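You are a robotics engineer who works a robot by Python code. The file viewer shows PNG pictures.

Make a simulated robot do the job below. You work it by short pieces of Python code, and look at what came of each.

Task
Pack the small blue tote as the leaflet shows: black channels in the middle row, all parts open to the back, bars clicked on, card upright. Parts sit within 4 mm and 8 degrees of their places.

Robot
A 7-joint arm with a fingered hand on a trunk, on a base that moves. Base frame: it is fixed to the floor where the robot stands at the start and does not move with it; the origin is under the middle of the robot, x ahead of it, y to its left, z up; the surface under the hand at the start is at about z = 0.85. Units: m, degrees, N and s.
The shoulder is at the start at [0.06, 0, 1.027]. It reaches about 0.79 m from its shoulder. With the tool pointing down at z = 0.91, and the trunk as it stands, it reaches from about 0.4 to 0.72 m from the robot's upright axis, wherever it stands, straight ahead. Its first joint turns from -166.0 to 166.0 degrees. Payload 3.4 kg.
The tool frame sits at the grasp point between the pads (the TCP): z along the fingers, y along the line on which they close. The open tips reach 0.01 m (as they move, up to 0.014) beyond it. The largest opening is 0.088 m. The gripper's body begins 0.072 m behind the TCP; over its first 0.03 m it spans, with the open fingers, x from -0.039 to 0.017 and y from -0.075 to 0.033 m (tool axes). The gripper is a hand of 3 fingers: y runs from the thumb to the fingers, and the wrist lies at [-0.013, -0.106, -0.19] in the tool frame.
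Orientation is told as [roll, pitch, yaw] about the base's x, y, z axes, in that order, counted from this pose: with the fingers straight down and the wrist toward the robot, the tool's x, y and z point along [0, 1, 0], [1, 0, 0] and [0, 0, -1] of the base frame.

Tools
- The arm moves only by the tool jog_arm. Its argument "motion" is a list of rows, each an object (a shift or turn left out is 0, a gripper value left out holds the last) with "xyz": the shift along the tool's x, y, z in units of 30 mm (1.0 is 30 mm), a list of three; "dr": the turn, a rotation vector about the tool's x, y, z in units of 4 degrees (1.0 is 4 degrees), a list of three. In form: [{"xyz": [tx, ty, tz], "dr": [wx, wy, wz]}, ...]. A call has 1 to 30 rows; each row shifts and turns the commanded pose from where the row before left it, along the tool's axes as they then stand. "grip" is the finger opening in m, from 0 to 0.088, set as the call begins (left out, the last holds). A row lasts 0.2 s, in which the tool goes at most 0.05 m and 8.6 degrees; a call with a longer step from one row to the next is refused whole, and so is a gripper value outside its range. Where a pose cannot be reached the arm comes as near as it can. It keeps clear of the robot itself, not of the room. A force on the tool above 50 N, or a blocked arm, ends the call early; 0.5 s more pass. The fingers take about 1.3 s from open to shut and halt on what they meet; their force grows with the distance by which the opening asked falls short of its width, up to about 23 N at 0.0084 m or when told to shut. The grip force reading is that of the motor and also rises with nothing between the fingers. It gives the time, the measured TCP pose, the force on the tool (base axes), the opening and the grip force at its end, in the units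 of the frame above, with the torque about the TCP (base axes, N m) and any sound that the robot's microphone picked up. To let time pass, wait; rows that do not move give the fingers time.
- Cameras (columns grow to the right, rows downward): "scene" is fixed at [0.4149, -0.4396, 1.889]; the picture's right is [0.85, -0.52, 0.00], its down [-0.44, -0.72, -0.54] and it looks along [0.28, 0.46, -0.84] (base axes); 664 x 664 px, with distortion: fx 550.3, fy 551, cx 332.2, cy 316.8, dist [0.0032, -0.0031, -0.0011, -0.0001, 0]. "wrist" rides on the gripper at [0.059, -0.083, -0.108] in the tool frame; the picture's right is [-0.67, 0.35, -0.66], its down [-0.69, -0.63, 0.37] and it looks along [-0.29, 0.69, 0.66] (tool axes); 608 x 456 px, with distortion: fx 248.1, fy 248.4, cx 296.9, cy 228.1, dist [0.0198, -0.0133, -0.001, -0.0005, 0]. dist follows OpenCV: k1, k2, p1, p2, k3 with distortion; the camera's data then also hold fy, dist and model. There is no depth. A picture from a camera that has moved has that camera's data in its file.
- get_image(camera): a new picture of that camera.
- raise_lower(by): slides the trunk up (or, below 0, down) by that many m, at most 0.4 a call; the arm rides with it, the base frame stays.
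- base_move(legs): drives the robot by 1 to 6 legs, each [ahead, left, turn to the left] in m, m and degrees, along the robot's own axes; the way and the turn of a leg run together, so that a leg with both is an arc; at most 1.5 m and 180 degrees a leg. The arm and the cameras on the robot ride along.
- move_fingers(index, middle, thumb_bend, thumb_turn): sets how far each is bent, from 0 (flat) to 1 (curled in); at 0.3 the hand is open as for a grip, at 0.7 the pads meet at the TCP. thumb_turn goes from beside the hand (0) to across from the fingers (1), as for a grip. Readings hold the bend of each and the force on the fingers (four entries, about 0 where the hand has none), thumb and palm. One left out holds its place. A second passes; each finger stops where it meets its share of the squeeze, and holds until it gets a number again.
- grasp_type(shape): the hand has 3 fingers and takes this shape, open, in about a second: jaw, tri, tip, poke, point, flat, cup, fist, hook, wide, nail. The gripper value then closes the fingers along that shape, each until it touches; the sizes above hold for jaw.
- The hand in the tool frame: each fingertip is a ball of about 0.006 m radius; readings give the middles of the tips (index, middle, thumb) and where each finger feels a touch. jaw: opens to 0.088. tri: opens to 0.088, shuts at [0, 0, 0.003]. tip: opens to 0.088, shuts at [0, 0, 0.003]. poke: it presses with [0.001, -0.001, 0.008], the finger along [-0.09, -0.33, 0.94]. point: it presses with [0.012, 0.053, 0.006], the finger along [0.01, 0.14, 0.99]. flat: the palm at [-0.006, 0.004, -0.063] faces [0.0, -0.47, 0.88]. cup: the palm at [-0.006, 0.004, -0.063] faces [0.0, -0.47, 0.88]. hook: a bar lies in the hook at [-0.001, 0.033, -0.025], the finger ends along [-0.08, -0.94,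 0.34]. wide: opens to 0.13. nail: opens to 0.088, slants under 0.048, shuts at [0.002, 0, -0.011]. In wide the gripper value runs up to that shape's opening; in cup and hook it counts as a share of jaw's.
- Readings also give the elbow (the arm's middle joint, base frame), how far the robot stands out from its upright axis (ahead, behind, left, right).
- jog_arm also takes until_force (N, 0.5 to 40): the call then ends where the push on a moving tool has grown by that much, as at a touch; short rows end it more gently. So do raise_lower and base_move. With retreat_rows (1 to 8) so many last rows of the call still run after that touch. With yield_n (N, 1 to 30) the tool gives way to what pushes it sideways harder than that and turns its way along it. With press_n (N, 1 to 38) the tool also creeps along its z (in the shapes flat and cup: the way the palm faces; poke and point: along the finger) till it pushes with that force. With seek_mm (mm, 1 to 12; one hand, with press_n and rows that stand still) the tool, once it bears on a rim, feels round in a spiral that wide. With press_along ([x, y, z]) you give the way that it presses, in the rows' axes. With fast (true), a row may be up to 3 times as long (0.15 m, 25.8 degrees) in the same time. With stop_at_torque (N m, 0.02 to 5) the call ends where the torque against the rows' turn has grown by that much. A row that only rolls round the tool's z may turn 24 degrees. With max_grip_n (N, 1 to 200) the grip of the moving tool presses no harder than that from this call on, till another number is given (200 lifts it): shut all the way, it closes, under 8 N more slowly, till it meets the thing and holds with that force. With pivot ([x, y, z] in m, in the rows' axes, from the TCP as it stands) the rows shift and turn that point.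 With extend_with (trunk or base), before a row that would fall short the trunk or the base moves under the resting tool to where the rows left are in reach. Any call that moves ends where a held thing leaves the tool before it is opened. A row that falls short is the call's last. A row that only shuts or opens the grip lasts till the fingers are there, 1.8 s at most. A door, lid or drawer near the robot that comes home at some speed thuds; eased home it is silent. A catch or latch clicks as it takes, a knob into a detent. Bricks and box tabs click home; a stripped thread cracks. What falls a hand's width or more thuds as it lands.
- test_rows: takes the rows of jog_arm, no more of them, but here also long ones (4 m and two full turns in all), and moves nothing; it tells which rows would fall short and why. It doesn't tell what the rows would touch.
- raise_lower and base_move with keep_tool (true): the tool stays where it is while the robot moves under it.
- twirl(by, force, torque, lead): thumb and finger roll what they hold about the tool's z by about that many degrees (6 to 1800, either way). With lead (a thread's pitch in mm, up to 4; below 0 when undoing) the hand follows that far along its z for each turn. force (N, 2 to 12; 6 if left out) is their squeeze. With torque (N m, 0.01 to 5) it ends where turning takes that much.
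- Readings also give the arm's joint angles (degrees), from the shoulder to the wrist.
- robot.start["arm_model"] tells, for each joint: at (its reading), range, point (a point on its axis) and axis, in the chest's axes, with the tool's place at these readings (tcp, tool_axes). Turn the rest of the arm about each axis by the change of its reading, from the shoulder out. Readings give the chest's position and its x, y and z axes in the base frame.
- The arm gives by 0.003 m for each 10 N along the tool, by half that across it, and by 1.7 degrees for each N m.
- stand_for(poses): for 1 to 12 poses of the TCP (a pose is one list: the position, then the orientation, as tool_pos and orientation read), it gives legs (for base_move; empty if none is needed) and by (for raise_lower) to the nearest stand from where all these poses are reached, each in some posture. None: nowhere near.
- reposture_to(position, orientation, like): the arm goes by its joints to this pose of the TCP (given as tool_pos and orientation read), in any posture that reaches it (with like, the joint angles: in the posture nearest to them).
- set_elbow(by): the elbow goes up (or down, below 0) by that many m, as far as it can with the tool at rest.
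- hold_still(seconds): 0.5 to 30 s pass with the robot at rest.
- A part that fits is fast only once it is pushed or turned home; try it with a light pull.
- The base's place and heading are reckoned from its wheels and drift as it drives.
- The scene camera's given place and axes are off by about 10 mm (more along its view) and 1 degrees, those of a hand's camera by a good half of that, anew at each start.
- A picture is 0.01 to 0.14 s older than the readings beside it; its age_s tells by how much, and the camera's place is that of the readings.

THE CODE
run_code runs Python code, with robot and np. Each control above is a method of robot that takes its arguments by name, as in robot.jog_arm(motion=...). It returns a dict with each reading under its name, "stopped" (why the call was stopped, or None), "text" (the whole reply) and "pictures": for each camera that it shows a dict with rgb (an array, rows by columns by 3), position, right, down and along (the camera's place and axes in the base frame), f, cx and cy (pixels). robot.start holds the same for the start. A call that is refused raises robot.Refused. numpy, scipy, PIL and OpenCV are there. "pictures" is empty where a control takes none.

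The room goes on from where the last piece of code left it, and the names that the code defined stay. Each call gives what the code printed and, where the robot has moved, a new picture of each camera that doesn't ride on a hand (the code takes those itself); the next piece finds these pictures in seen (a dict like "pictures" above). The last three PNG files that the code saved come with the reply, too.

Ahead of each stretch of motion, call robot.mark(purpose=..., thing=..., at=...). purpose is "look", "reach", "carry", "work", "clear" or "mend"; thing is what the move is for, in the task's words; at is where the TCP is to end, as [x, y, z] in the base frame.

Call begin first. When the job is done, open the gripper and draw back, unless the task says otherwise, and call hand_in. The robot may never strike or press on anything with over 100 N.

Request:
begin()

```text
The code runs in /workdir/runs/start0.
time_s: 0.0
tool_pos: [0.4617, 0.0609, 1.1554]
orientation: [-0.1, 0.0, 0.0]
force: [-0.6, 0.3, 0.3]
ft_torque: [-0.02, -0.02, -0.01]
gripper_width: 0.0876
grip_force: 0.1
shape: jaw
bend: [0.3, 0.3, 0.3, 0.97]
finger forces: [0.0, 0.0, 0.0, 0.0, 0.1, 0.0]
fingertips: [[0.0049, 0.0485, 0.0025], [-0.0094, 0.05, 0.0027], [0.0001, -0.0499, 0.0013]]
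joint angles: [-3.8, -9.3, 4.7, 95.3, -5.3, 57.4, 10.1]
elbow: [0.0518, 0.0018, 1.2883]
trunk travel left (down, up): [-0.5, 0.09]
robot x, y, heading: [-0.0016, 0.0008, -0.2]
stands out: [0.525, 0.245, 0.237, 0.237]
chest position: [-0.0003, 0.0013, 1.0269]
chest axes: [[1.0, 0.0, 0.0005], [0.0, 1.0, -0.0006], [-0.0005, 0.0006, 1.0]]
at 0 s; pictures: scene
```

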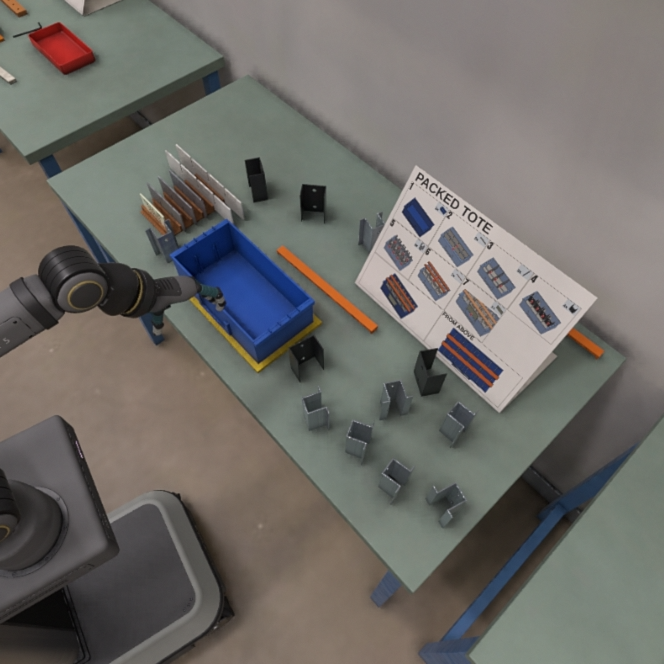

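```python
import numpy as np, cv2
from PIL import Image
print(robot.start.keys())
for k,v in robot.start.items():
    if k!='pictures': print(k, v)
p=robot.start['pictures']
for k in p: print(k,{a:(b if a!='rgb' else b.shape) for a,b in p[k].items()})
def crop(img,box,s,name):
    x0,y0,x1,y1=box
    im=Image.fromarray(img[y0:y1,x0:x1]).resize((int((x1-x0)*s),int((y1-y0)*s)),Image.BICUBIC)
    im.save(name)
sc0=p['scene']
crop(sc0['rgb'],(345,155,610,420),4.5,'a.png')
crop(sc0['rgb'],(120,130,400,390),4.5,'b.png')
w=robot.get_image(camera='wrist')
print(w.keys())
w0=w['pictures']['wrist']
print({a:(b if a!='rgb' else b.shape) for a,b in w0.items()})
crop(w0['rgb'],(0,0,608,456),2,'c.png')
```

```text
dict_keys(['stopped', 'text', 'time_s', 'tool_pos', 'orientation', 'force', 'ft_torque', 'gripper_width', 'grip_force', 'shape', 'bend', 'finger forces', 'fingertips', 'joint angles', 'elbow', 'trunk travel left (down, up)', 'robot x, y, heading', 'stands out', 'chest position', 'chest axes', 'pictures', 'arm_model'])
stopped None
text time_s: 0.0
tool_pos: [0.4617, 0.0609, 1.1554]
orientation: [-0.1, 0.0, 0.0]
force: [-0.6, 0.3, 0.3]
ft_torque: [-0.02, -0.02, -0.01]
gripper_width: 0.0876
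grip_force: 0.1
shape: jaw
bend: [0.3, 0.3, 0.3, 0.97]
finger forces: [0.0, 0.0, 0.0, 0.0, 0.1, 0.0]
fingertips: [[0.0049, 0.0485, 0.0025], [-0.0094, 0.05, 0.0027], [0.0001, -0.0499, 0.0013]]
joint angles: [-3.8, -9.3, 4.7, 95.3, -5.3, 57.4, 10.1]
elbow: [0.0518, 0.0018, 1.2883]
trunk travel left (down, up): [-0.5, 0.09]
robot x, y, heading: [-0.0016, 0.0008, -0.2]
stands out: [0.525, 0.245, 0.237, 0.237]
chest position: [-0.0003, 0.0013, 1.0269]
chest axes: [[1.0, 0.0, 0.0005], [0.0, 1.0, -0.0006], [-0.0005, 0.0006, 1.0]]
time_s 0.0
tool_pos [0.4617, 0.0609, 1.1554]
orientation [-0.1, 0.0, 0.0]
force [-0.6, 0.3, 0.3]
ft_torque [-0.02, -0.02, -0.01]
gripper_width 0.0876
grip_force 0.1
shape jaw
bend [0.3, 0.3, 0.3, 0.97]
finger forces [0.0, 0.0, 0.0, 0.0, 0.1, 0.0]
fingertips [[0.0049, 0.0485, 0.0025], [-0.0094, 0.05, 0.0027], [0.0001, -0.0499, 0.0013]]
joint angles [-3.8, -9.3, 4.7, 95.3, -5.3, 57.4, 10.1]
elbow [0.0518, 0.0018, 1.2883]
trunk travel left (down, up) [-0.5, 0.09]
robot x, y, heading [-0.0016, 0.0008, -0.2]
stands out [0.525, 0.245, 0.237, 0.237]
chest position [-0.0003, 0.0013, 1.0269]
chest axes [[1.0, 0.0, 0.0005], [0.0, 1.0, -0.0006], [-0.0005, 0.0006, 1.0]]
arm_model {'at': [-3.85, -9.26, 4.66, 95.29, -5.31, 57.39, 10.07], 'range': [[-164.0, 164.0], [-84.0, 118.0], [-147.0, 147.0], [2.0, 147.0], [-164.0, 164.0], [-115.0, 115.0], [-172.0, 172.0]], 'point': [[0.0605, -0.0005, -0.1532], [0.0605, -0.0006, 0.0003], [0.048, -0.0015, 0.0774], [0.0523, 0.0014, 0.2628], [0.148, 0.0162, 0.3038], [0.3564, 0.0473, 0.3182], [0.3985, 0.0473, 0.2623]], 'axis': [[-0.0005, 0.0006, -1.0], [-0.0671, 0.9977, 0.0006], [-0.16, -0.0114, 0.987], [-0.1469, 0.9891, -0.0124], [0.9867, 0.1474, 0.0683], [-0.1398, 0.9846, -0.1047], [0.6014, 0.0005, -0.7989]], 'slides': [False, False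, False, False, False, False, False], 'tcp': [0.4622, 0.0601, 0.1283], 'tool_axes': [[-0.0001, 1.0, 0.0005], [1.0, 0.0001, -0.0005], [-0.0005, 0.0005, -1.0]]}
scene {'position': array([ 0.4149, -0.4396,  1.889 ]), 'right': array([ 0.853 , -0.5219,  0.    ]), 'down': array([-0.44  , -0.7191, -0.5378]), 'along': array([ 0.2807,  0.4587, -0.8431]), 'f': 550.3, 'cx': 332.2, 'cy': 316.8, 'fy': 551.0, 'dist': array([ 0.0032, -0.0031, -0.0011, -0.0001,  0.    ]), 'model': 'radial', 'age_s': 0.078, 'rgb': (664, 664, 3)}
wrist {'position': array([0.3789, 0.1209, 1.2645]), 'right': array([ 0.3485, -0.6696,  0.6559]), 'down': array([-0.6297, -0.6856, -0.3653]), 'along': array([ 0.6943, -0.2858, -0.6606]), 'f': 248.1, 'cx': 296.9, 'cy': 228.1, 'fy': 248.4, 'dist': array([ 0.0198, -0.0133, -0.001 , -0.0005,  0.    ]), 'model': 'radial', 'age_s': 0.026, 'rgb': (456, 608, 3)}
dict_keys(['stopped', 'text', 'taken', 'pictures'])
{'position': array([0.3789, 0.1209, 1.2645]), 'right': array([ 0.3485, -0.6696,  0.6559]), 'down': array([-0.6297, -0.6856, -0.3653]), 'along': array([ 0.6943, -0.2858, -0.6606]), 'f': 248.1, 'cx': 296.9, 'cy': 228.1, 'fy': 248.4, 'dist': array([ 0.0198, -0.0133, -0.001 , -0.0005,  0.    ]), 'model': 'radial', 'age_s': 0.026, 'rgb': (456, 608, 3)}
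at 0 s; pictures: a.png, b.png, c.png
```

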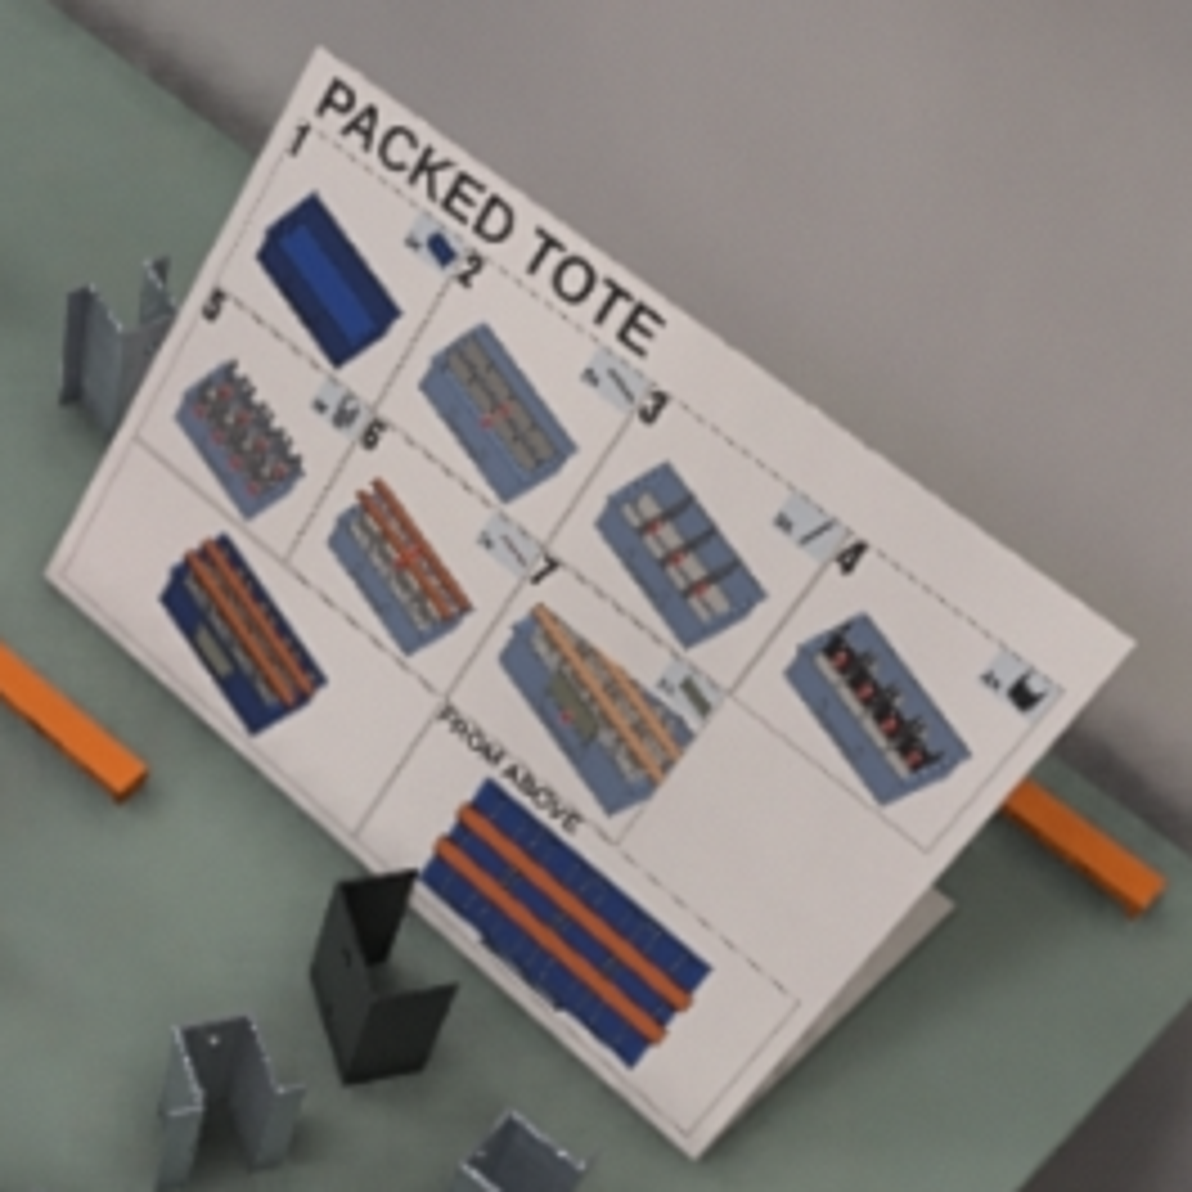

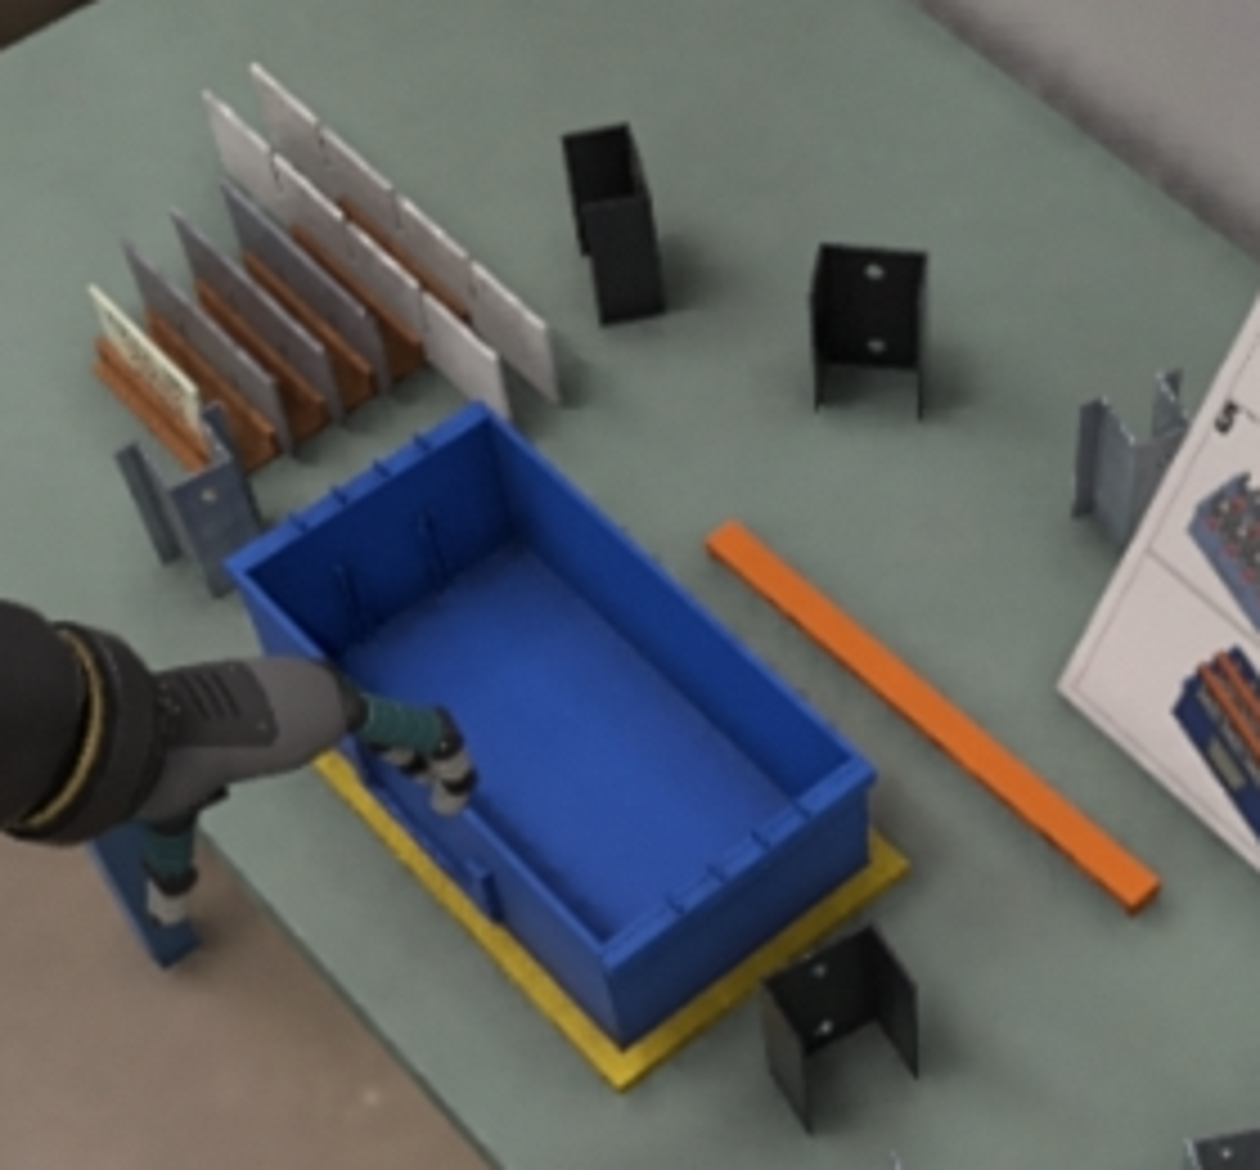

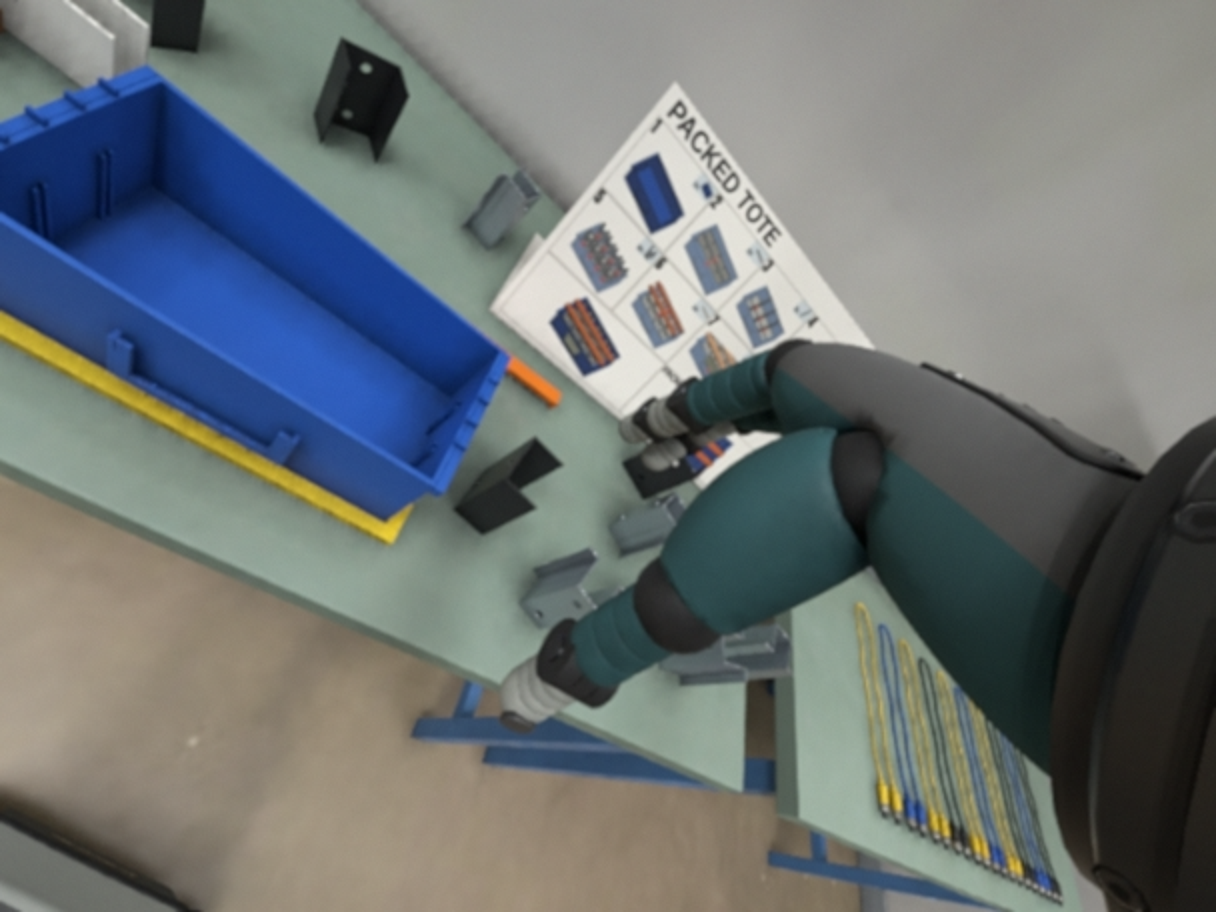

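```python
import time
def avg(cam,n=8):
    ims=[];last=None
    for i in range(n):
        last=robot.get_image(camera=cam)['pictures'][cam]; ims.append(last['rgb'].astype(np.float32))
    d=dict(last); d['rgb']=np.clip(np.mean(ims,0)+.5,0,255).astype(np.uint8); d['sd']=float(np.std(ims,0).mean()); d['flt']=np.mean(ims,0)
    return d
S0=avg('scene',12); print(S0['sd'])
W0=avg('wrist',8); print(W0['sd'])
def rectify(img,pts,W,H):
    M=cv2.getPerspectiveTransform(np.float32(pts),np.float32([[0,0],[W,0],[W,H],[0,H]]))
    return cv2.warpPerspective(img,M,(W,H),flags=cv2.INTER_LANCZOS4)
pts=np.array([[318,45],[1137,642],[697,1160],[45,575]])/4.5+[345,155]-0.5
Image.fromarray(rectify(S0['rgb'],pts,1500,1100)).save('a.png')
crop(S0['rgb'],(280,320,490,540),5.5,'b.png')
```

```text
0.7306786775588989
5.635647296905518
at 0 s; pictures: a.png, b.png
```

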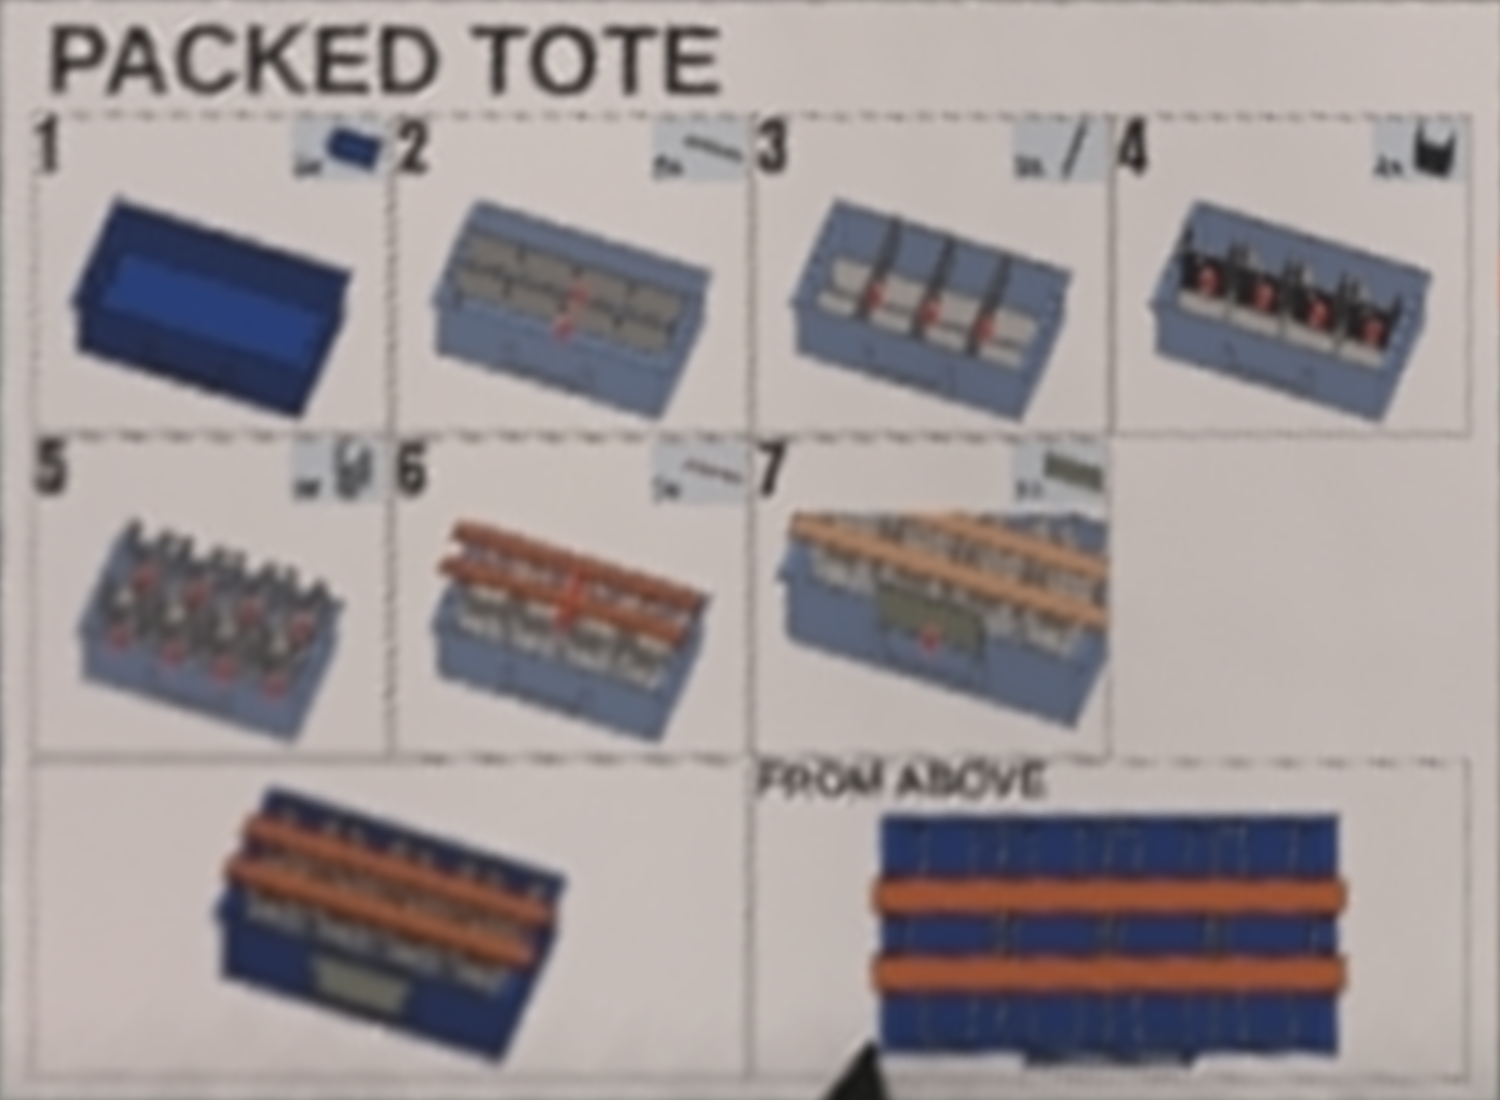

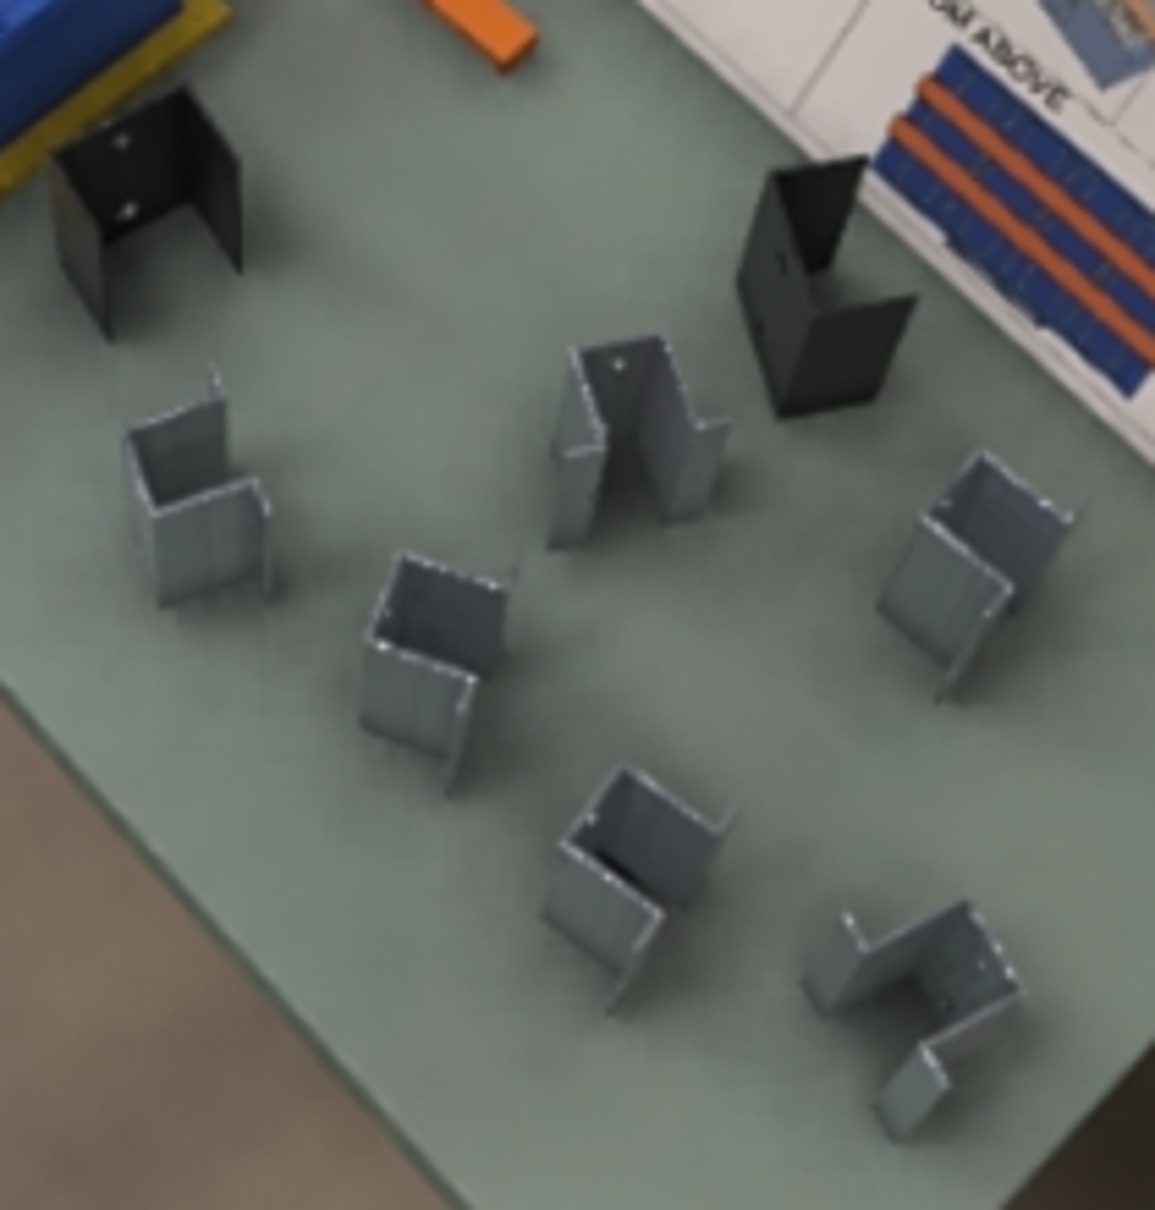

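```python
from scipy.spatial.transform import Rotation as Rot
from scipy.optimize import least_squares
np.set_printoptions(precision=4,suppress=True,linewidth=160)
def camR(c):
    R=np.array([c['right'],c['down'],c['along']],float); U,_,V=np.linalg.svd(R); return U@V
def Kmat(c): return np.array([[c['f'],0,c['cx']],[0,c['fy'],c['cy']],[0,0,1.]])
def proj(c,P):
    P=np.atleast_2d(np.array(P,float)); q=(P-c['position'])@camR(c).T
    x=q[:,0]/q[:,2];y=q[:,1]/q[:,2];k1,k2,p1,p2,k3=c['dist'];r2=x*x+y*y
    r2c=np.minimum(r2,3.5)
    f=1+k1*r2c+k2*r2c**2
    xd=x*f+2*p1*x*y+p2*(r2+2*x*x); yd=y*f+p1*(r2+2*y*y)+2*p2*x*y
    o=np.stack([c['f']*xd+c['cx'],c['fy']*yd+c['cy']],1)
    o[q[:,2]<0.005]=-1e4
    return o
def ray(c,uv):
    p=cv2.undistortPoints(np.array(uv,float).reshape(-1,1,2),Kmat(c),np.array(c['dist'],float)).reshape(-1,2)
    d=np.c_[p,np.ones(len(p))]@camR(c); return d/np.linalg.norm(d,axis=1,keepdims=True)
def onz(c,uv,z):
    d=ray(c,uv); t=(z-c['position'][2])/d[:,2]; return c['position']+d*t[:,None]
def tri(obs):
    A=np.zeros((3,3));b=np.zeros(3)
    for c,uv in obs:
        d=ray(c,uv)[0];M=np.eye(3)-np.outer(d,d);A+=M;b+=M@c['position']
    P=np.linalg.solve(A,b)
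    return P,[np.round(proj(c,P)[0]-uv,1) for c,uv in obs]
def ortho(c,z,x0,x1,y0,y1,res=0.001,grid=0.05):
    xs=np.arange(x1,x0,-res); ys=np.arange(y1,y0,-res)
    X,Y=np.meshgrid(xs,ys,indexing='ij')
    uv=proj(c,np.c_[X.ravel(),Y.ravel(),np.full(X.size,z)]).reshape(*X.shape,2).astype(np.float32)
    im=cv2.remap(c['rgb'],uv[...,0],uv[...,1],cv2.INTER_CUBIC)
    if grid:
        ov=im.copy()
        for x in np.arange(np.ceil(x0/grid)*grid,x1,grid):
            r=int(round((x1-x)/res)); cv2.line(ov,(0,r),(im.shape[1],r),(255,255,0),1); cv2.putText(im,'%.2f'%x,(2,r-2),0,.45,(255,0,0),1)
        for y in np.arange(np.ceil(y0/grid)*grid,y1,grid):
            cc=int(round((y1-y)/res)); cv2.line(ov,(cc,0),(cc,im.shape[0]),(255,255,0),1); cv2.putText(im,'%.2f'%y,(cc+2,12),0,.4,(255,0,0),1)
        im=cv2.addWeighted(ov,.25,im,.75,0)
    return im
Image.fromarray(ortho(S0,0.85,0.35,1.15,-0.6,0.6,0.0008)).save('a.png')
def zoom(c,box,s,name=None,pts=None,lines=None,gam=1.0,tick=10):
    x0,y0,x1,y1=box
    M=np.array([[s,0,-x0*s],[0,s,-y0*s]],float)
    src=c.get('flt',c['rgb']).astype(np.float32)
    im=cv2.warpAffine(src,M,(int((x1-x0)*s),int((y1-y0)*s)),flags=cv2.INTER_CUBIC)
    im=(255*(np.clip(im,0,255)/255)**gam).astype(np.uint8)
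    if tick:
      for x in range(int(np.ceil(x0/tick))*tick,x1,tick):
        cv2.line(im,(int((x-x0)*s),0),(int((x-x0)*s),8),(255,255,0),1); cv2.putText(im,str(x),(int((x-x0)*s)+1,20),0,.4,(255,255,0),1)
      for y in range(int(np.ceil(y0/tick))*tick,y1,tick):
        cv2.line(im,(0,int((y-y0)*s)),(8,int((y-y0)*s)),(255,255,0),1); cv2.putText(im,str(y),(10,int((y-y0)*s)+4),0,.4,(255,255,0),1)
    if lines is not None:
        for L in lines:
            L=np.array(L,float)
            for a,b in zip(L[:-1],L[1:]):
                q=(proj(c,np.linspace(a,b,8))-[x0,y0])*s
                if np.abs(q).max()<2e4: cv2.polylines(im,[np.round(q*16).astype(np.int32)],False,(255,0,0),1,cv2.LINE_AA,4)
    if pts is not None:
        for q in (proj(c,pts)-[x0,y0])*s: cv2.circle(im,(int(round(q[0])),int(round(q[1]))),3,(0,255,0),1)
    if name: Image.fromarray(im).save(name)
    return im
zoom(S0,(130,135,260,275),9,'b.png',gam=.8)
zoom(S0,(160,210,335,380),7,'c.png',gam=.7)
```

```text
at 0 s; pictures: a.png, b.png, c.png
```

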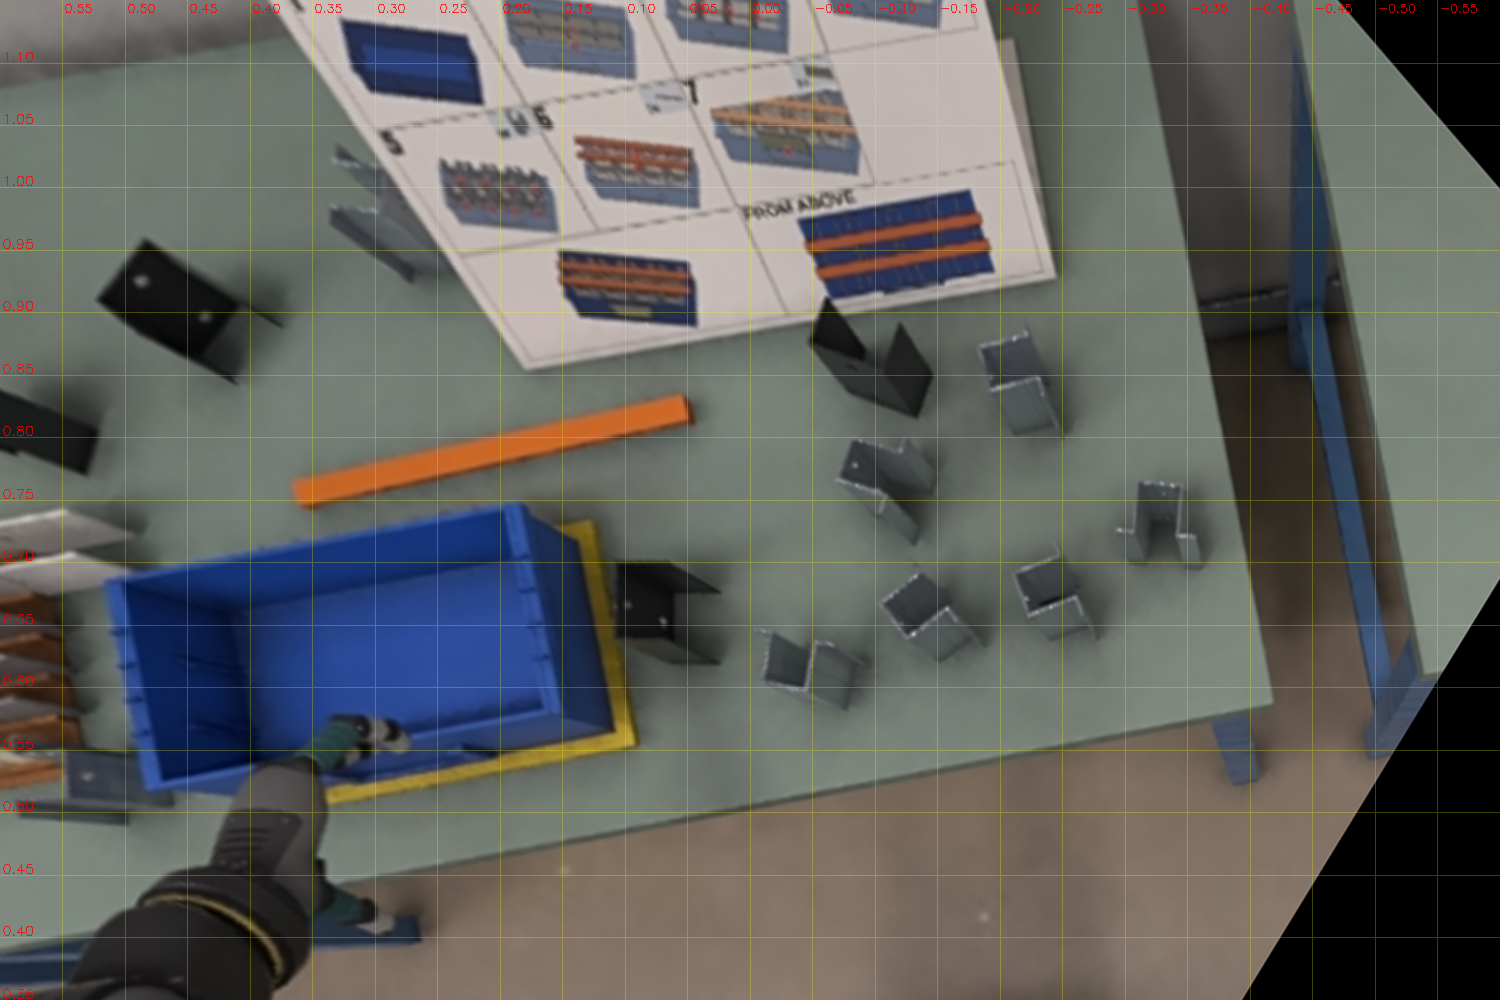

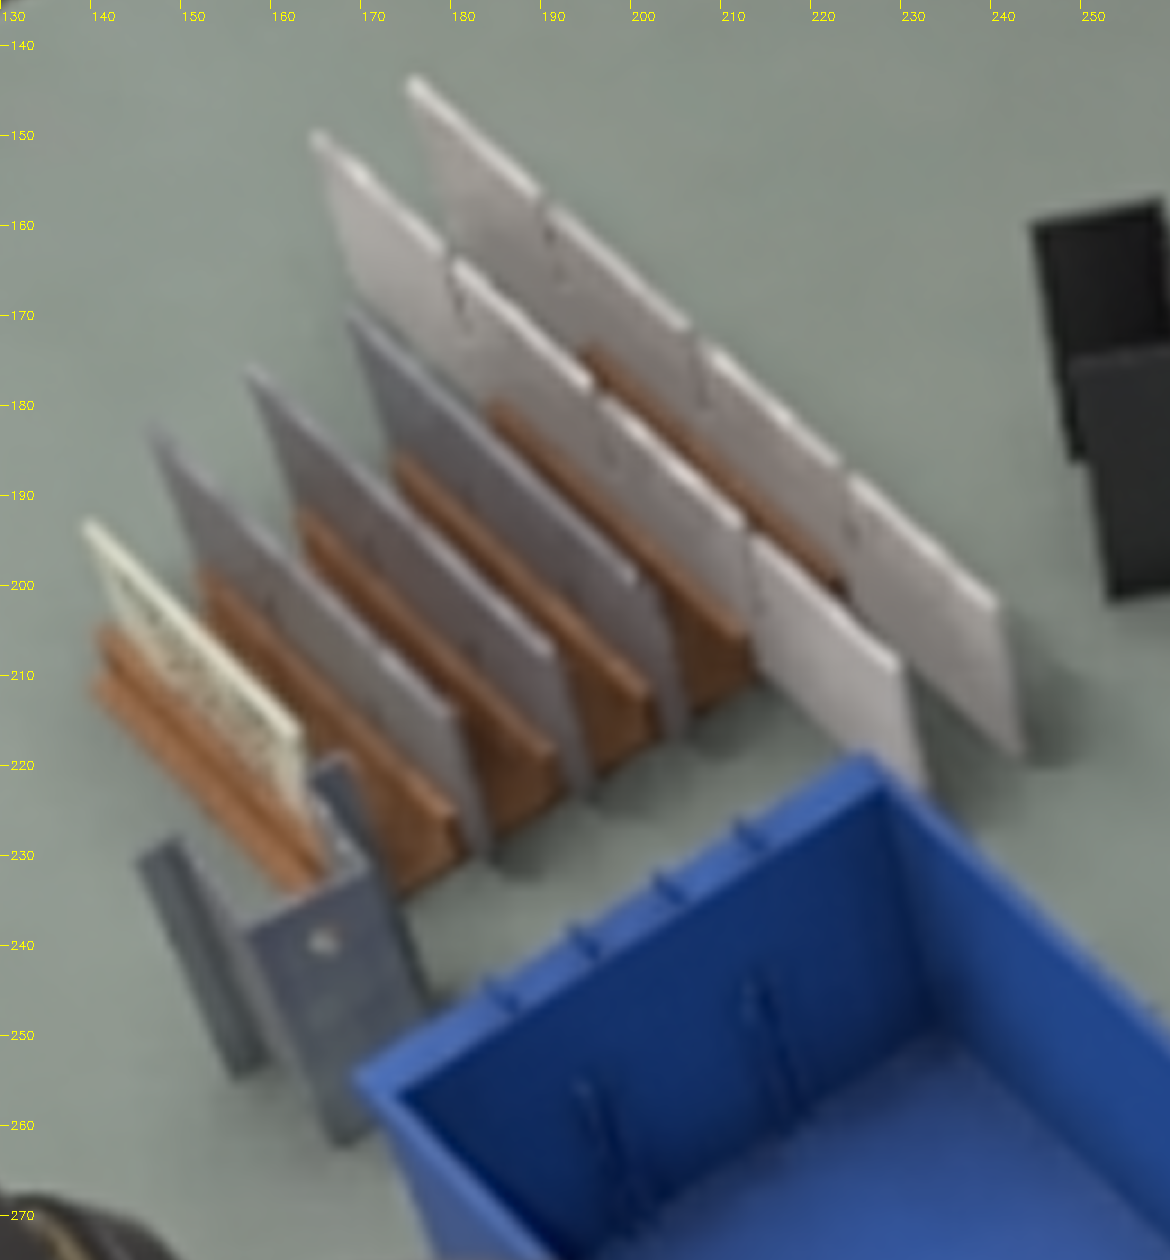

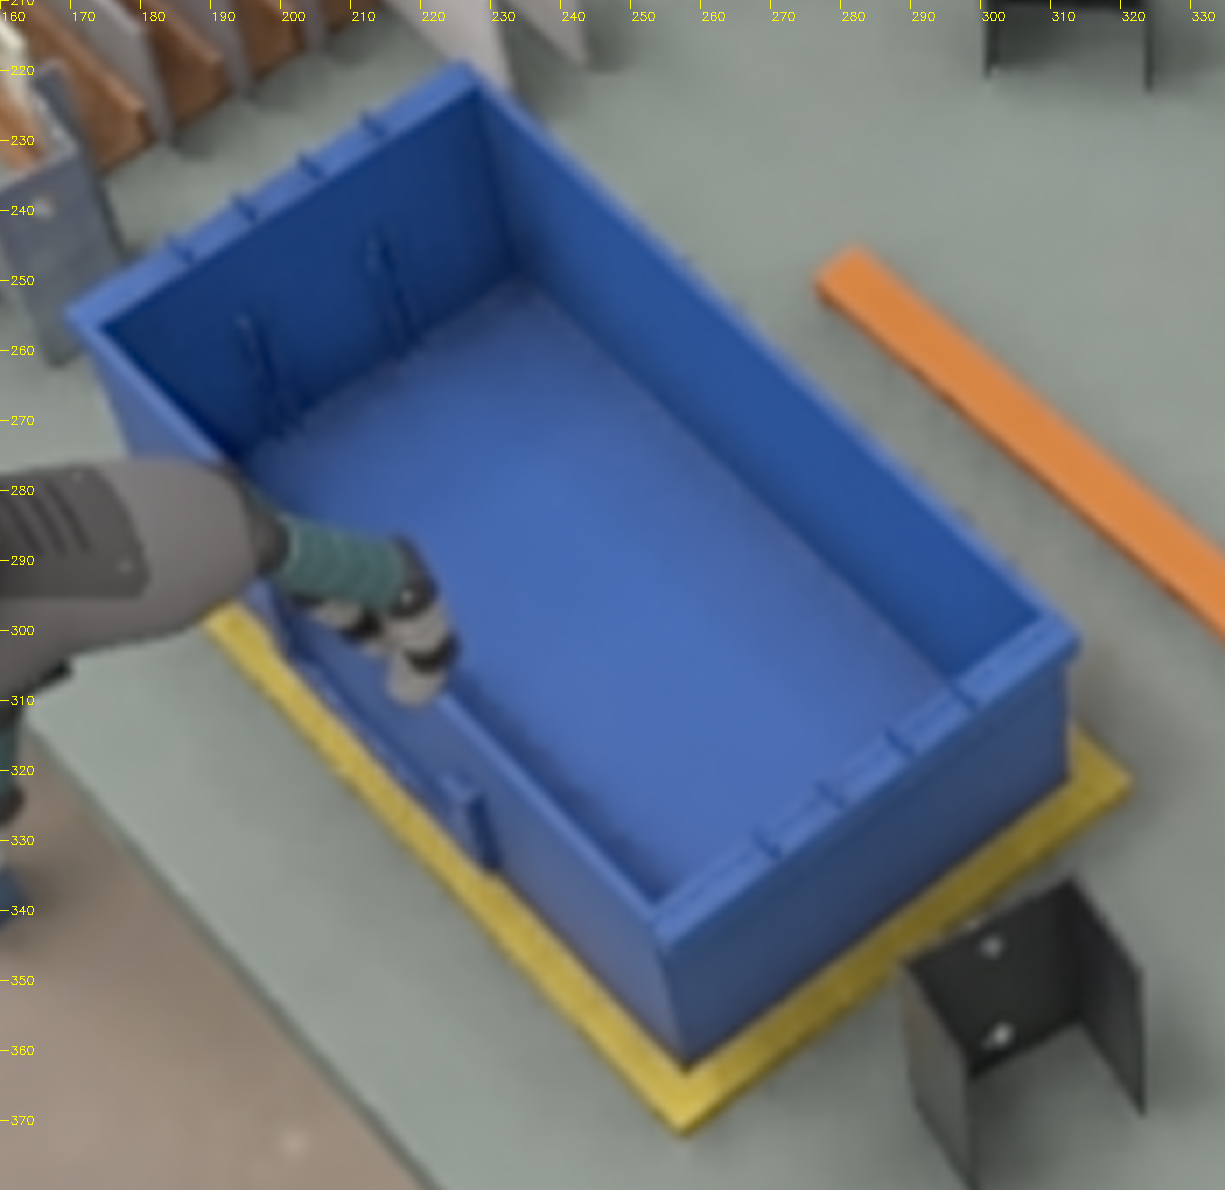

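```python
Image.fromarray(ortho(S0,0.85,0.25,1.35,-0.5,1.0,0.001)).save('a.png')
zoom(W0,(0,0,290,290),4.5,'b.png',gam=.7)
zoom(W0,(240,30,450,260),5.5,'c.png',gam=1)
```

```text
at 0 s; pictures: a.png, b.png, c.png
```

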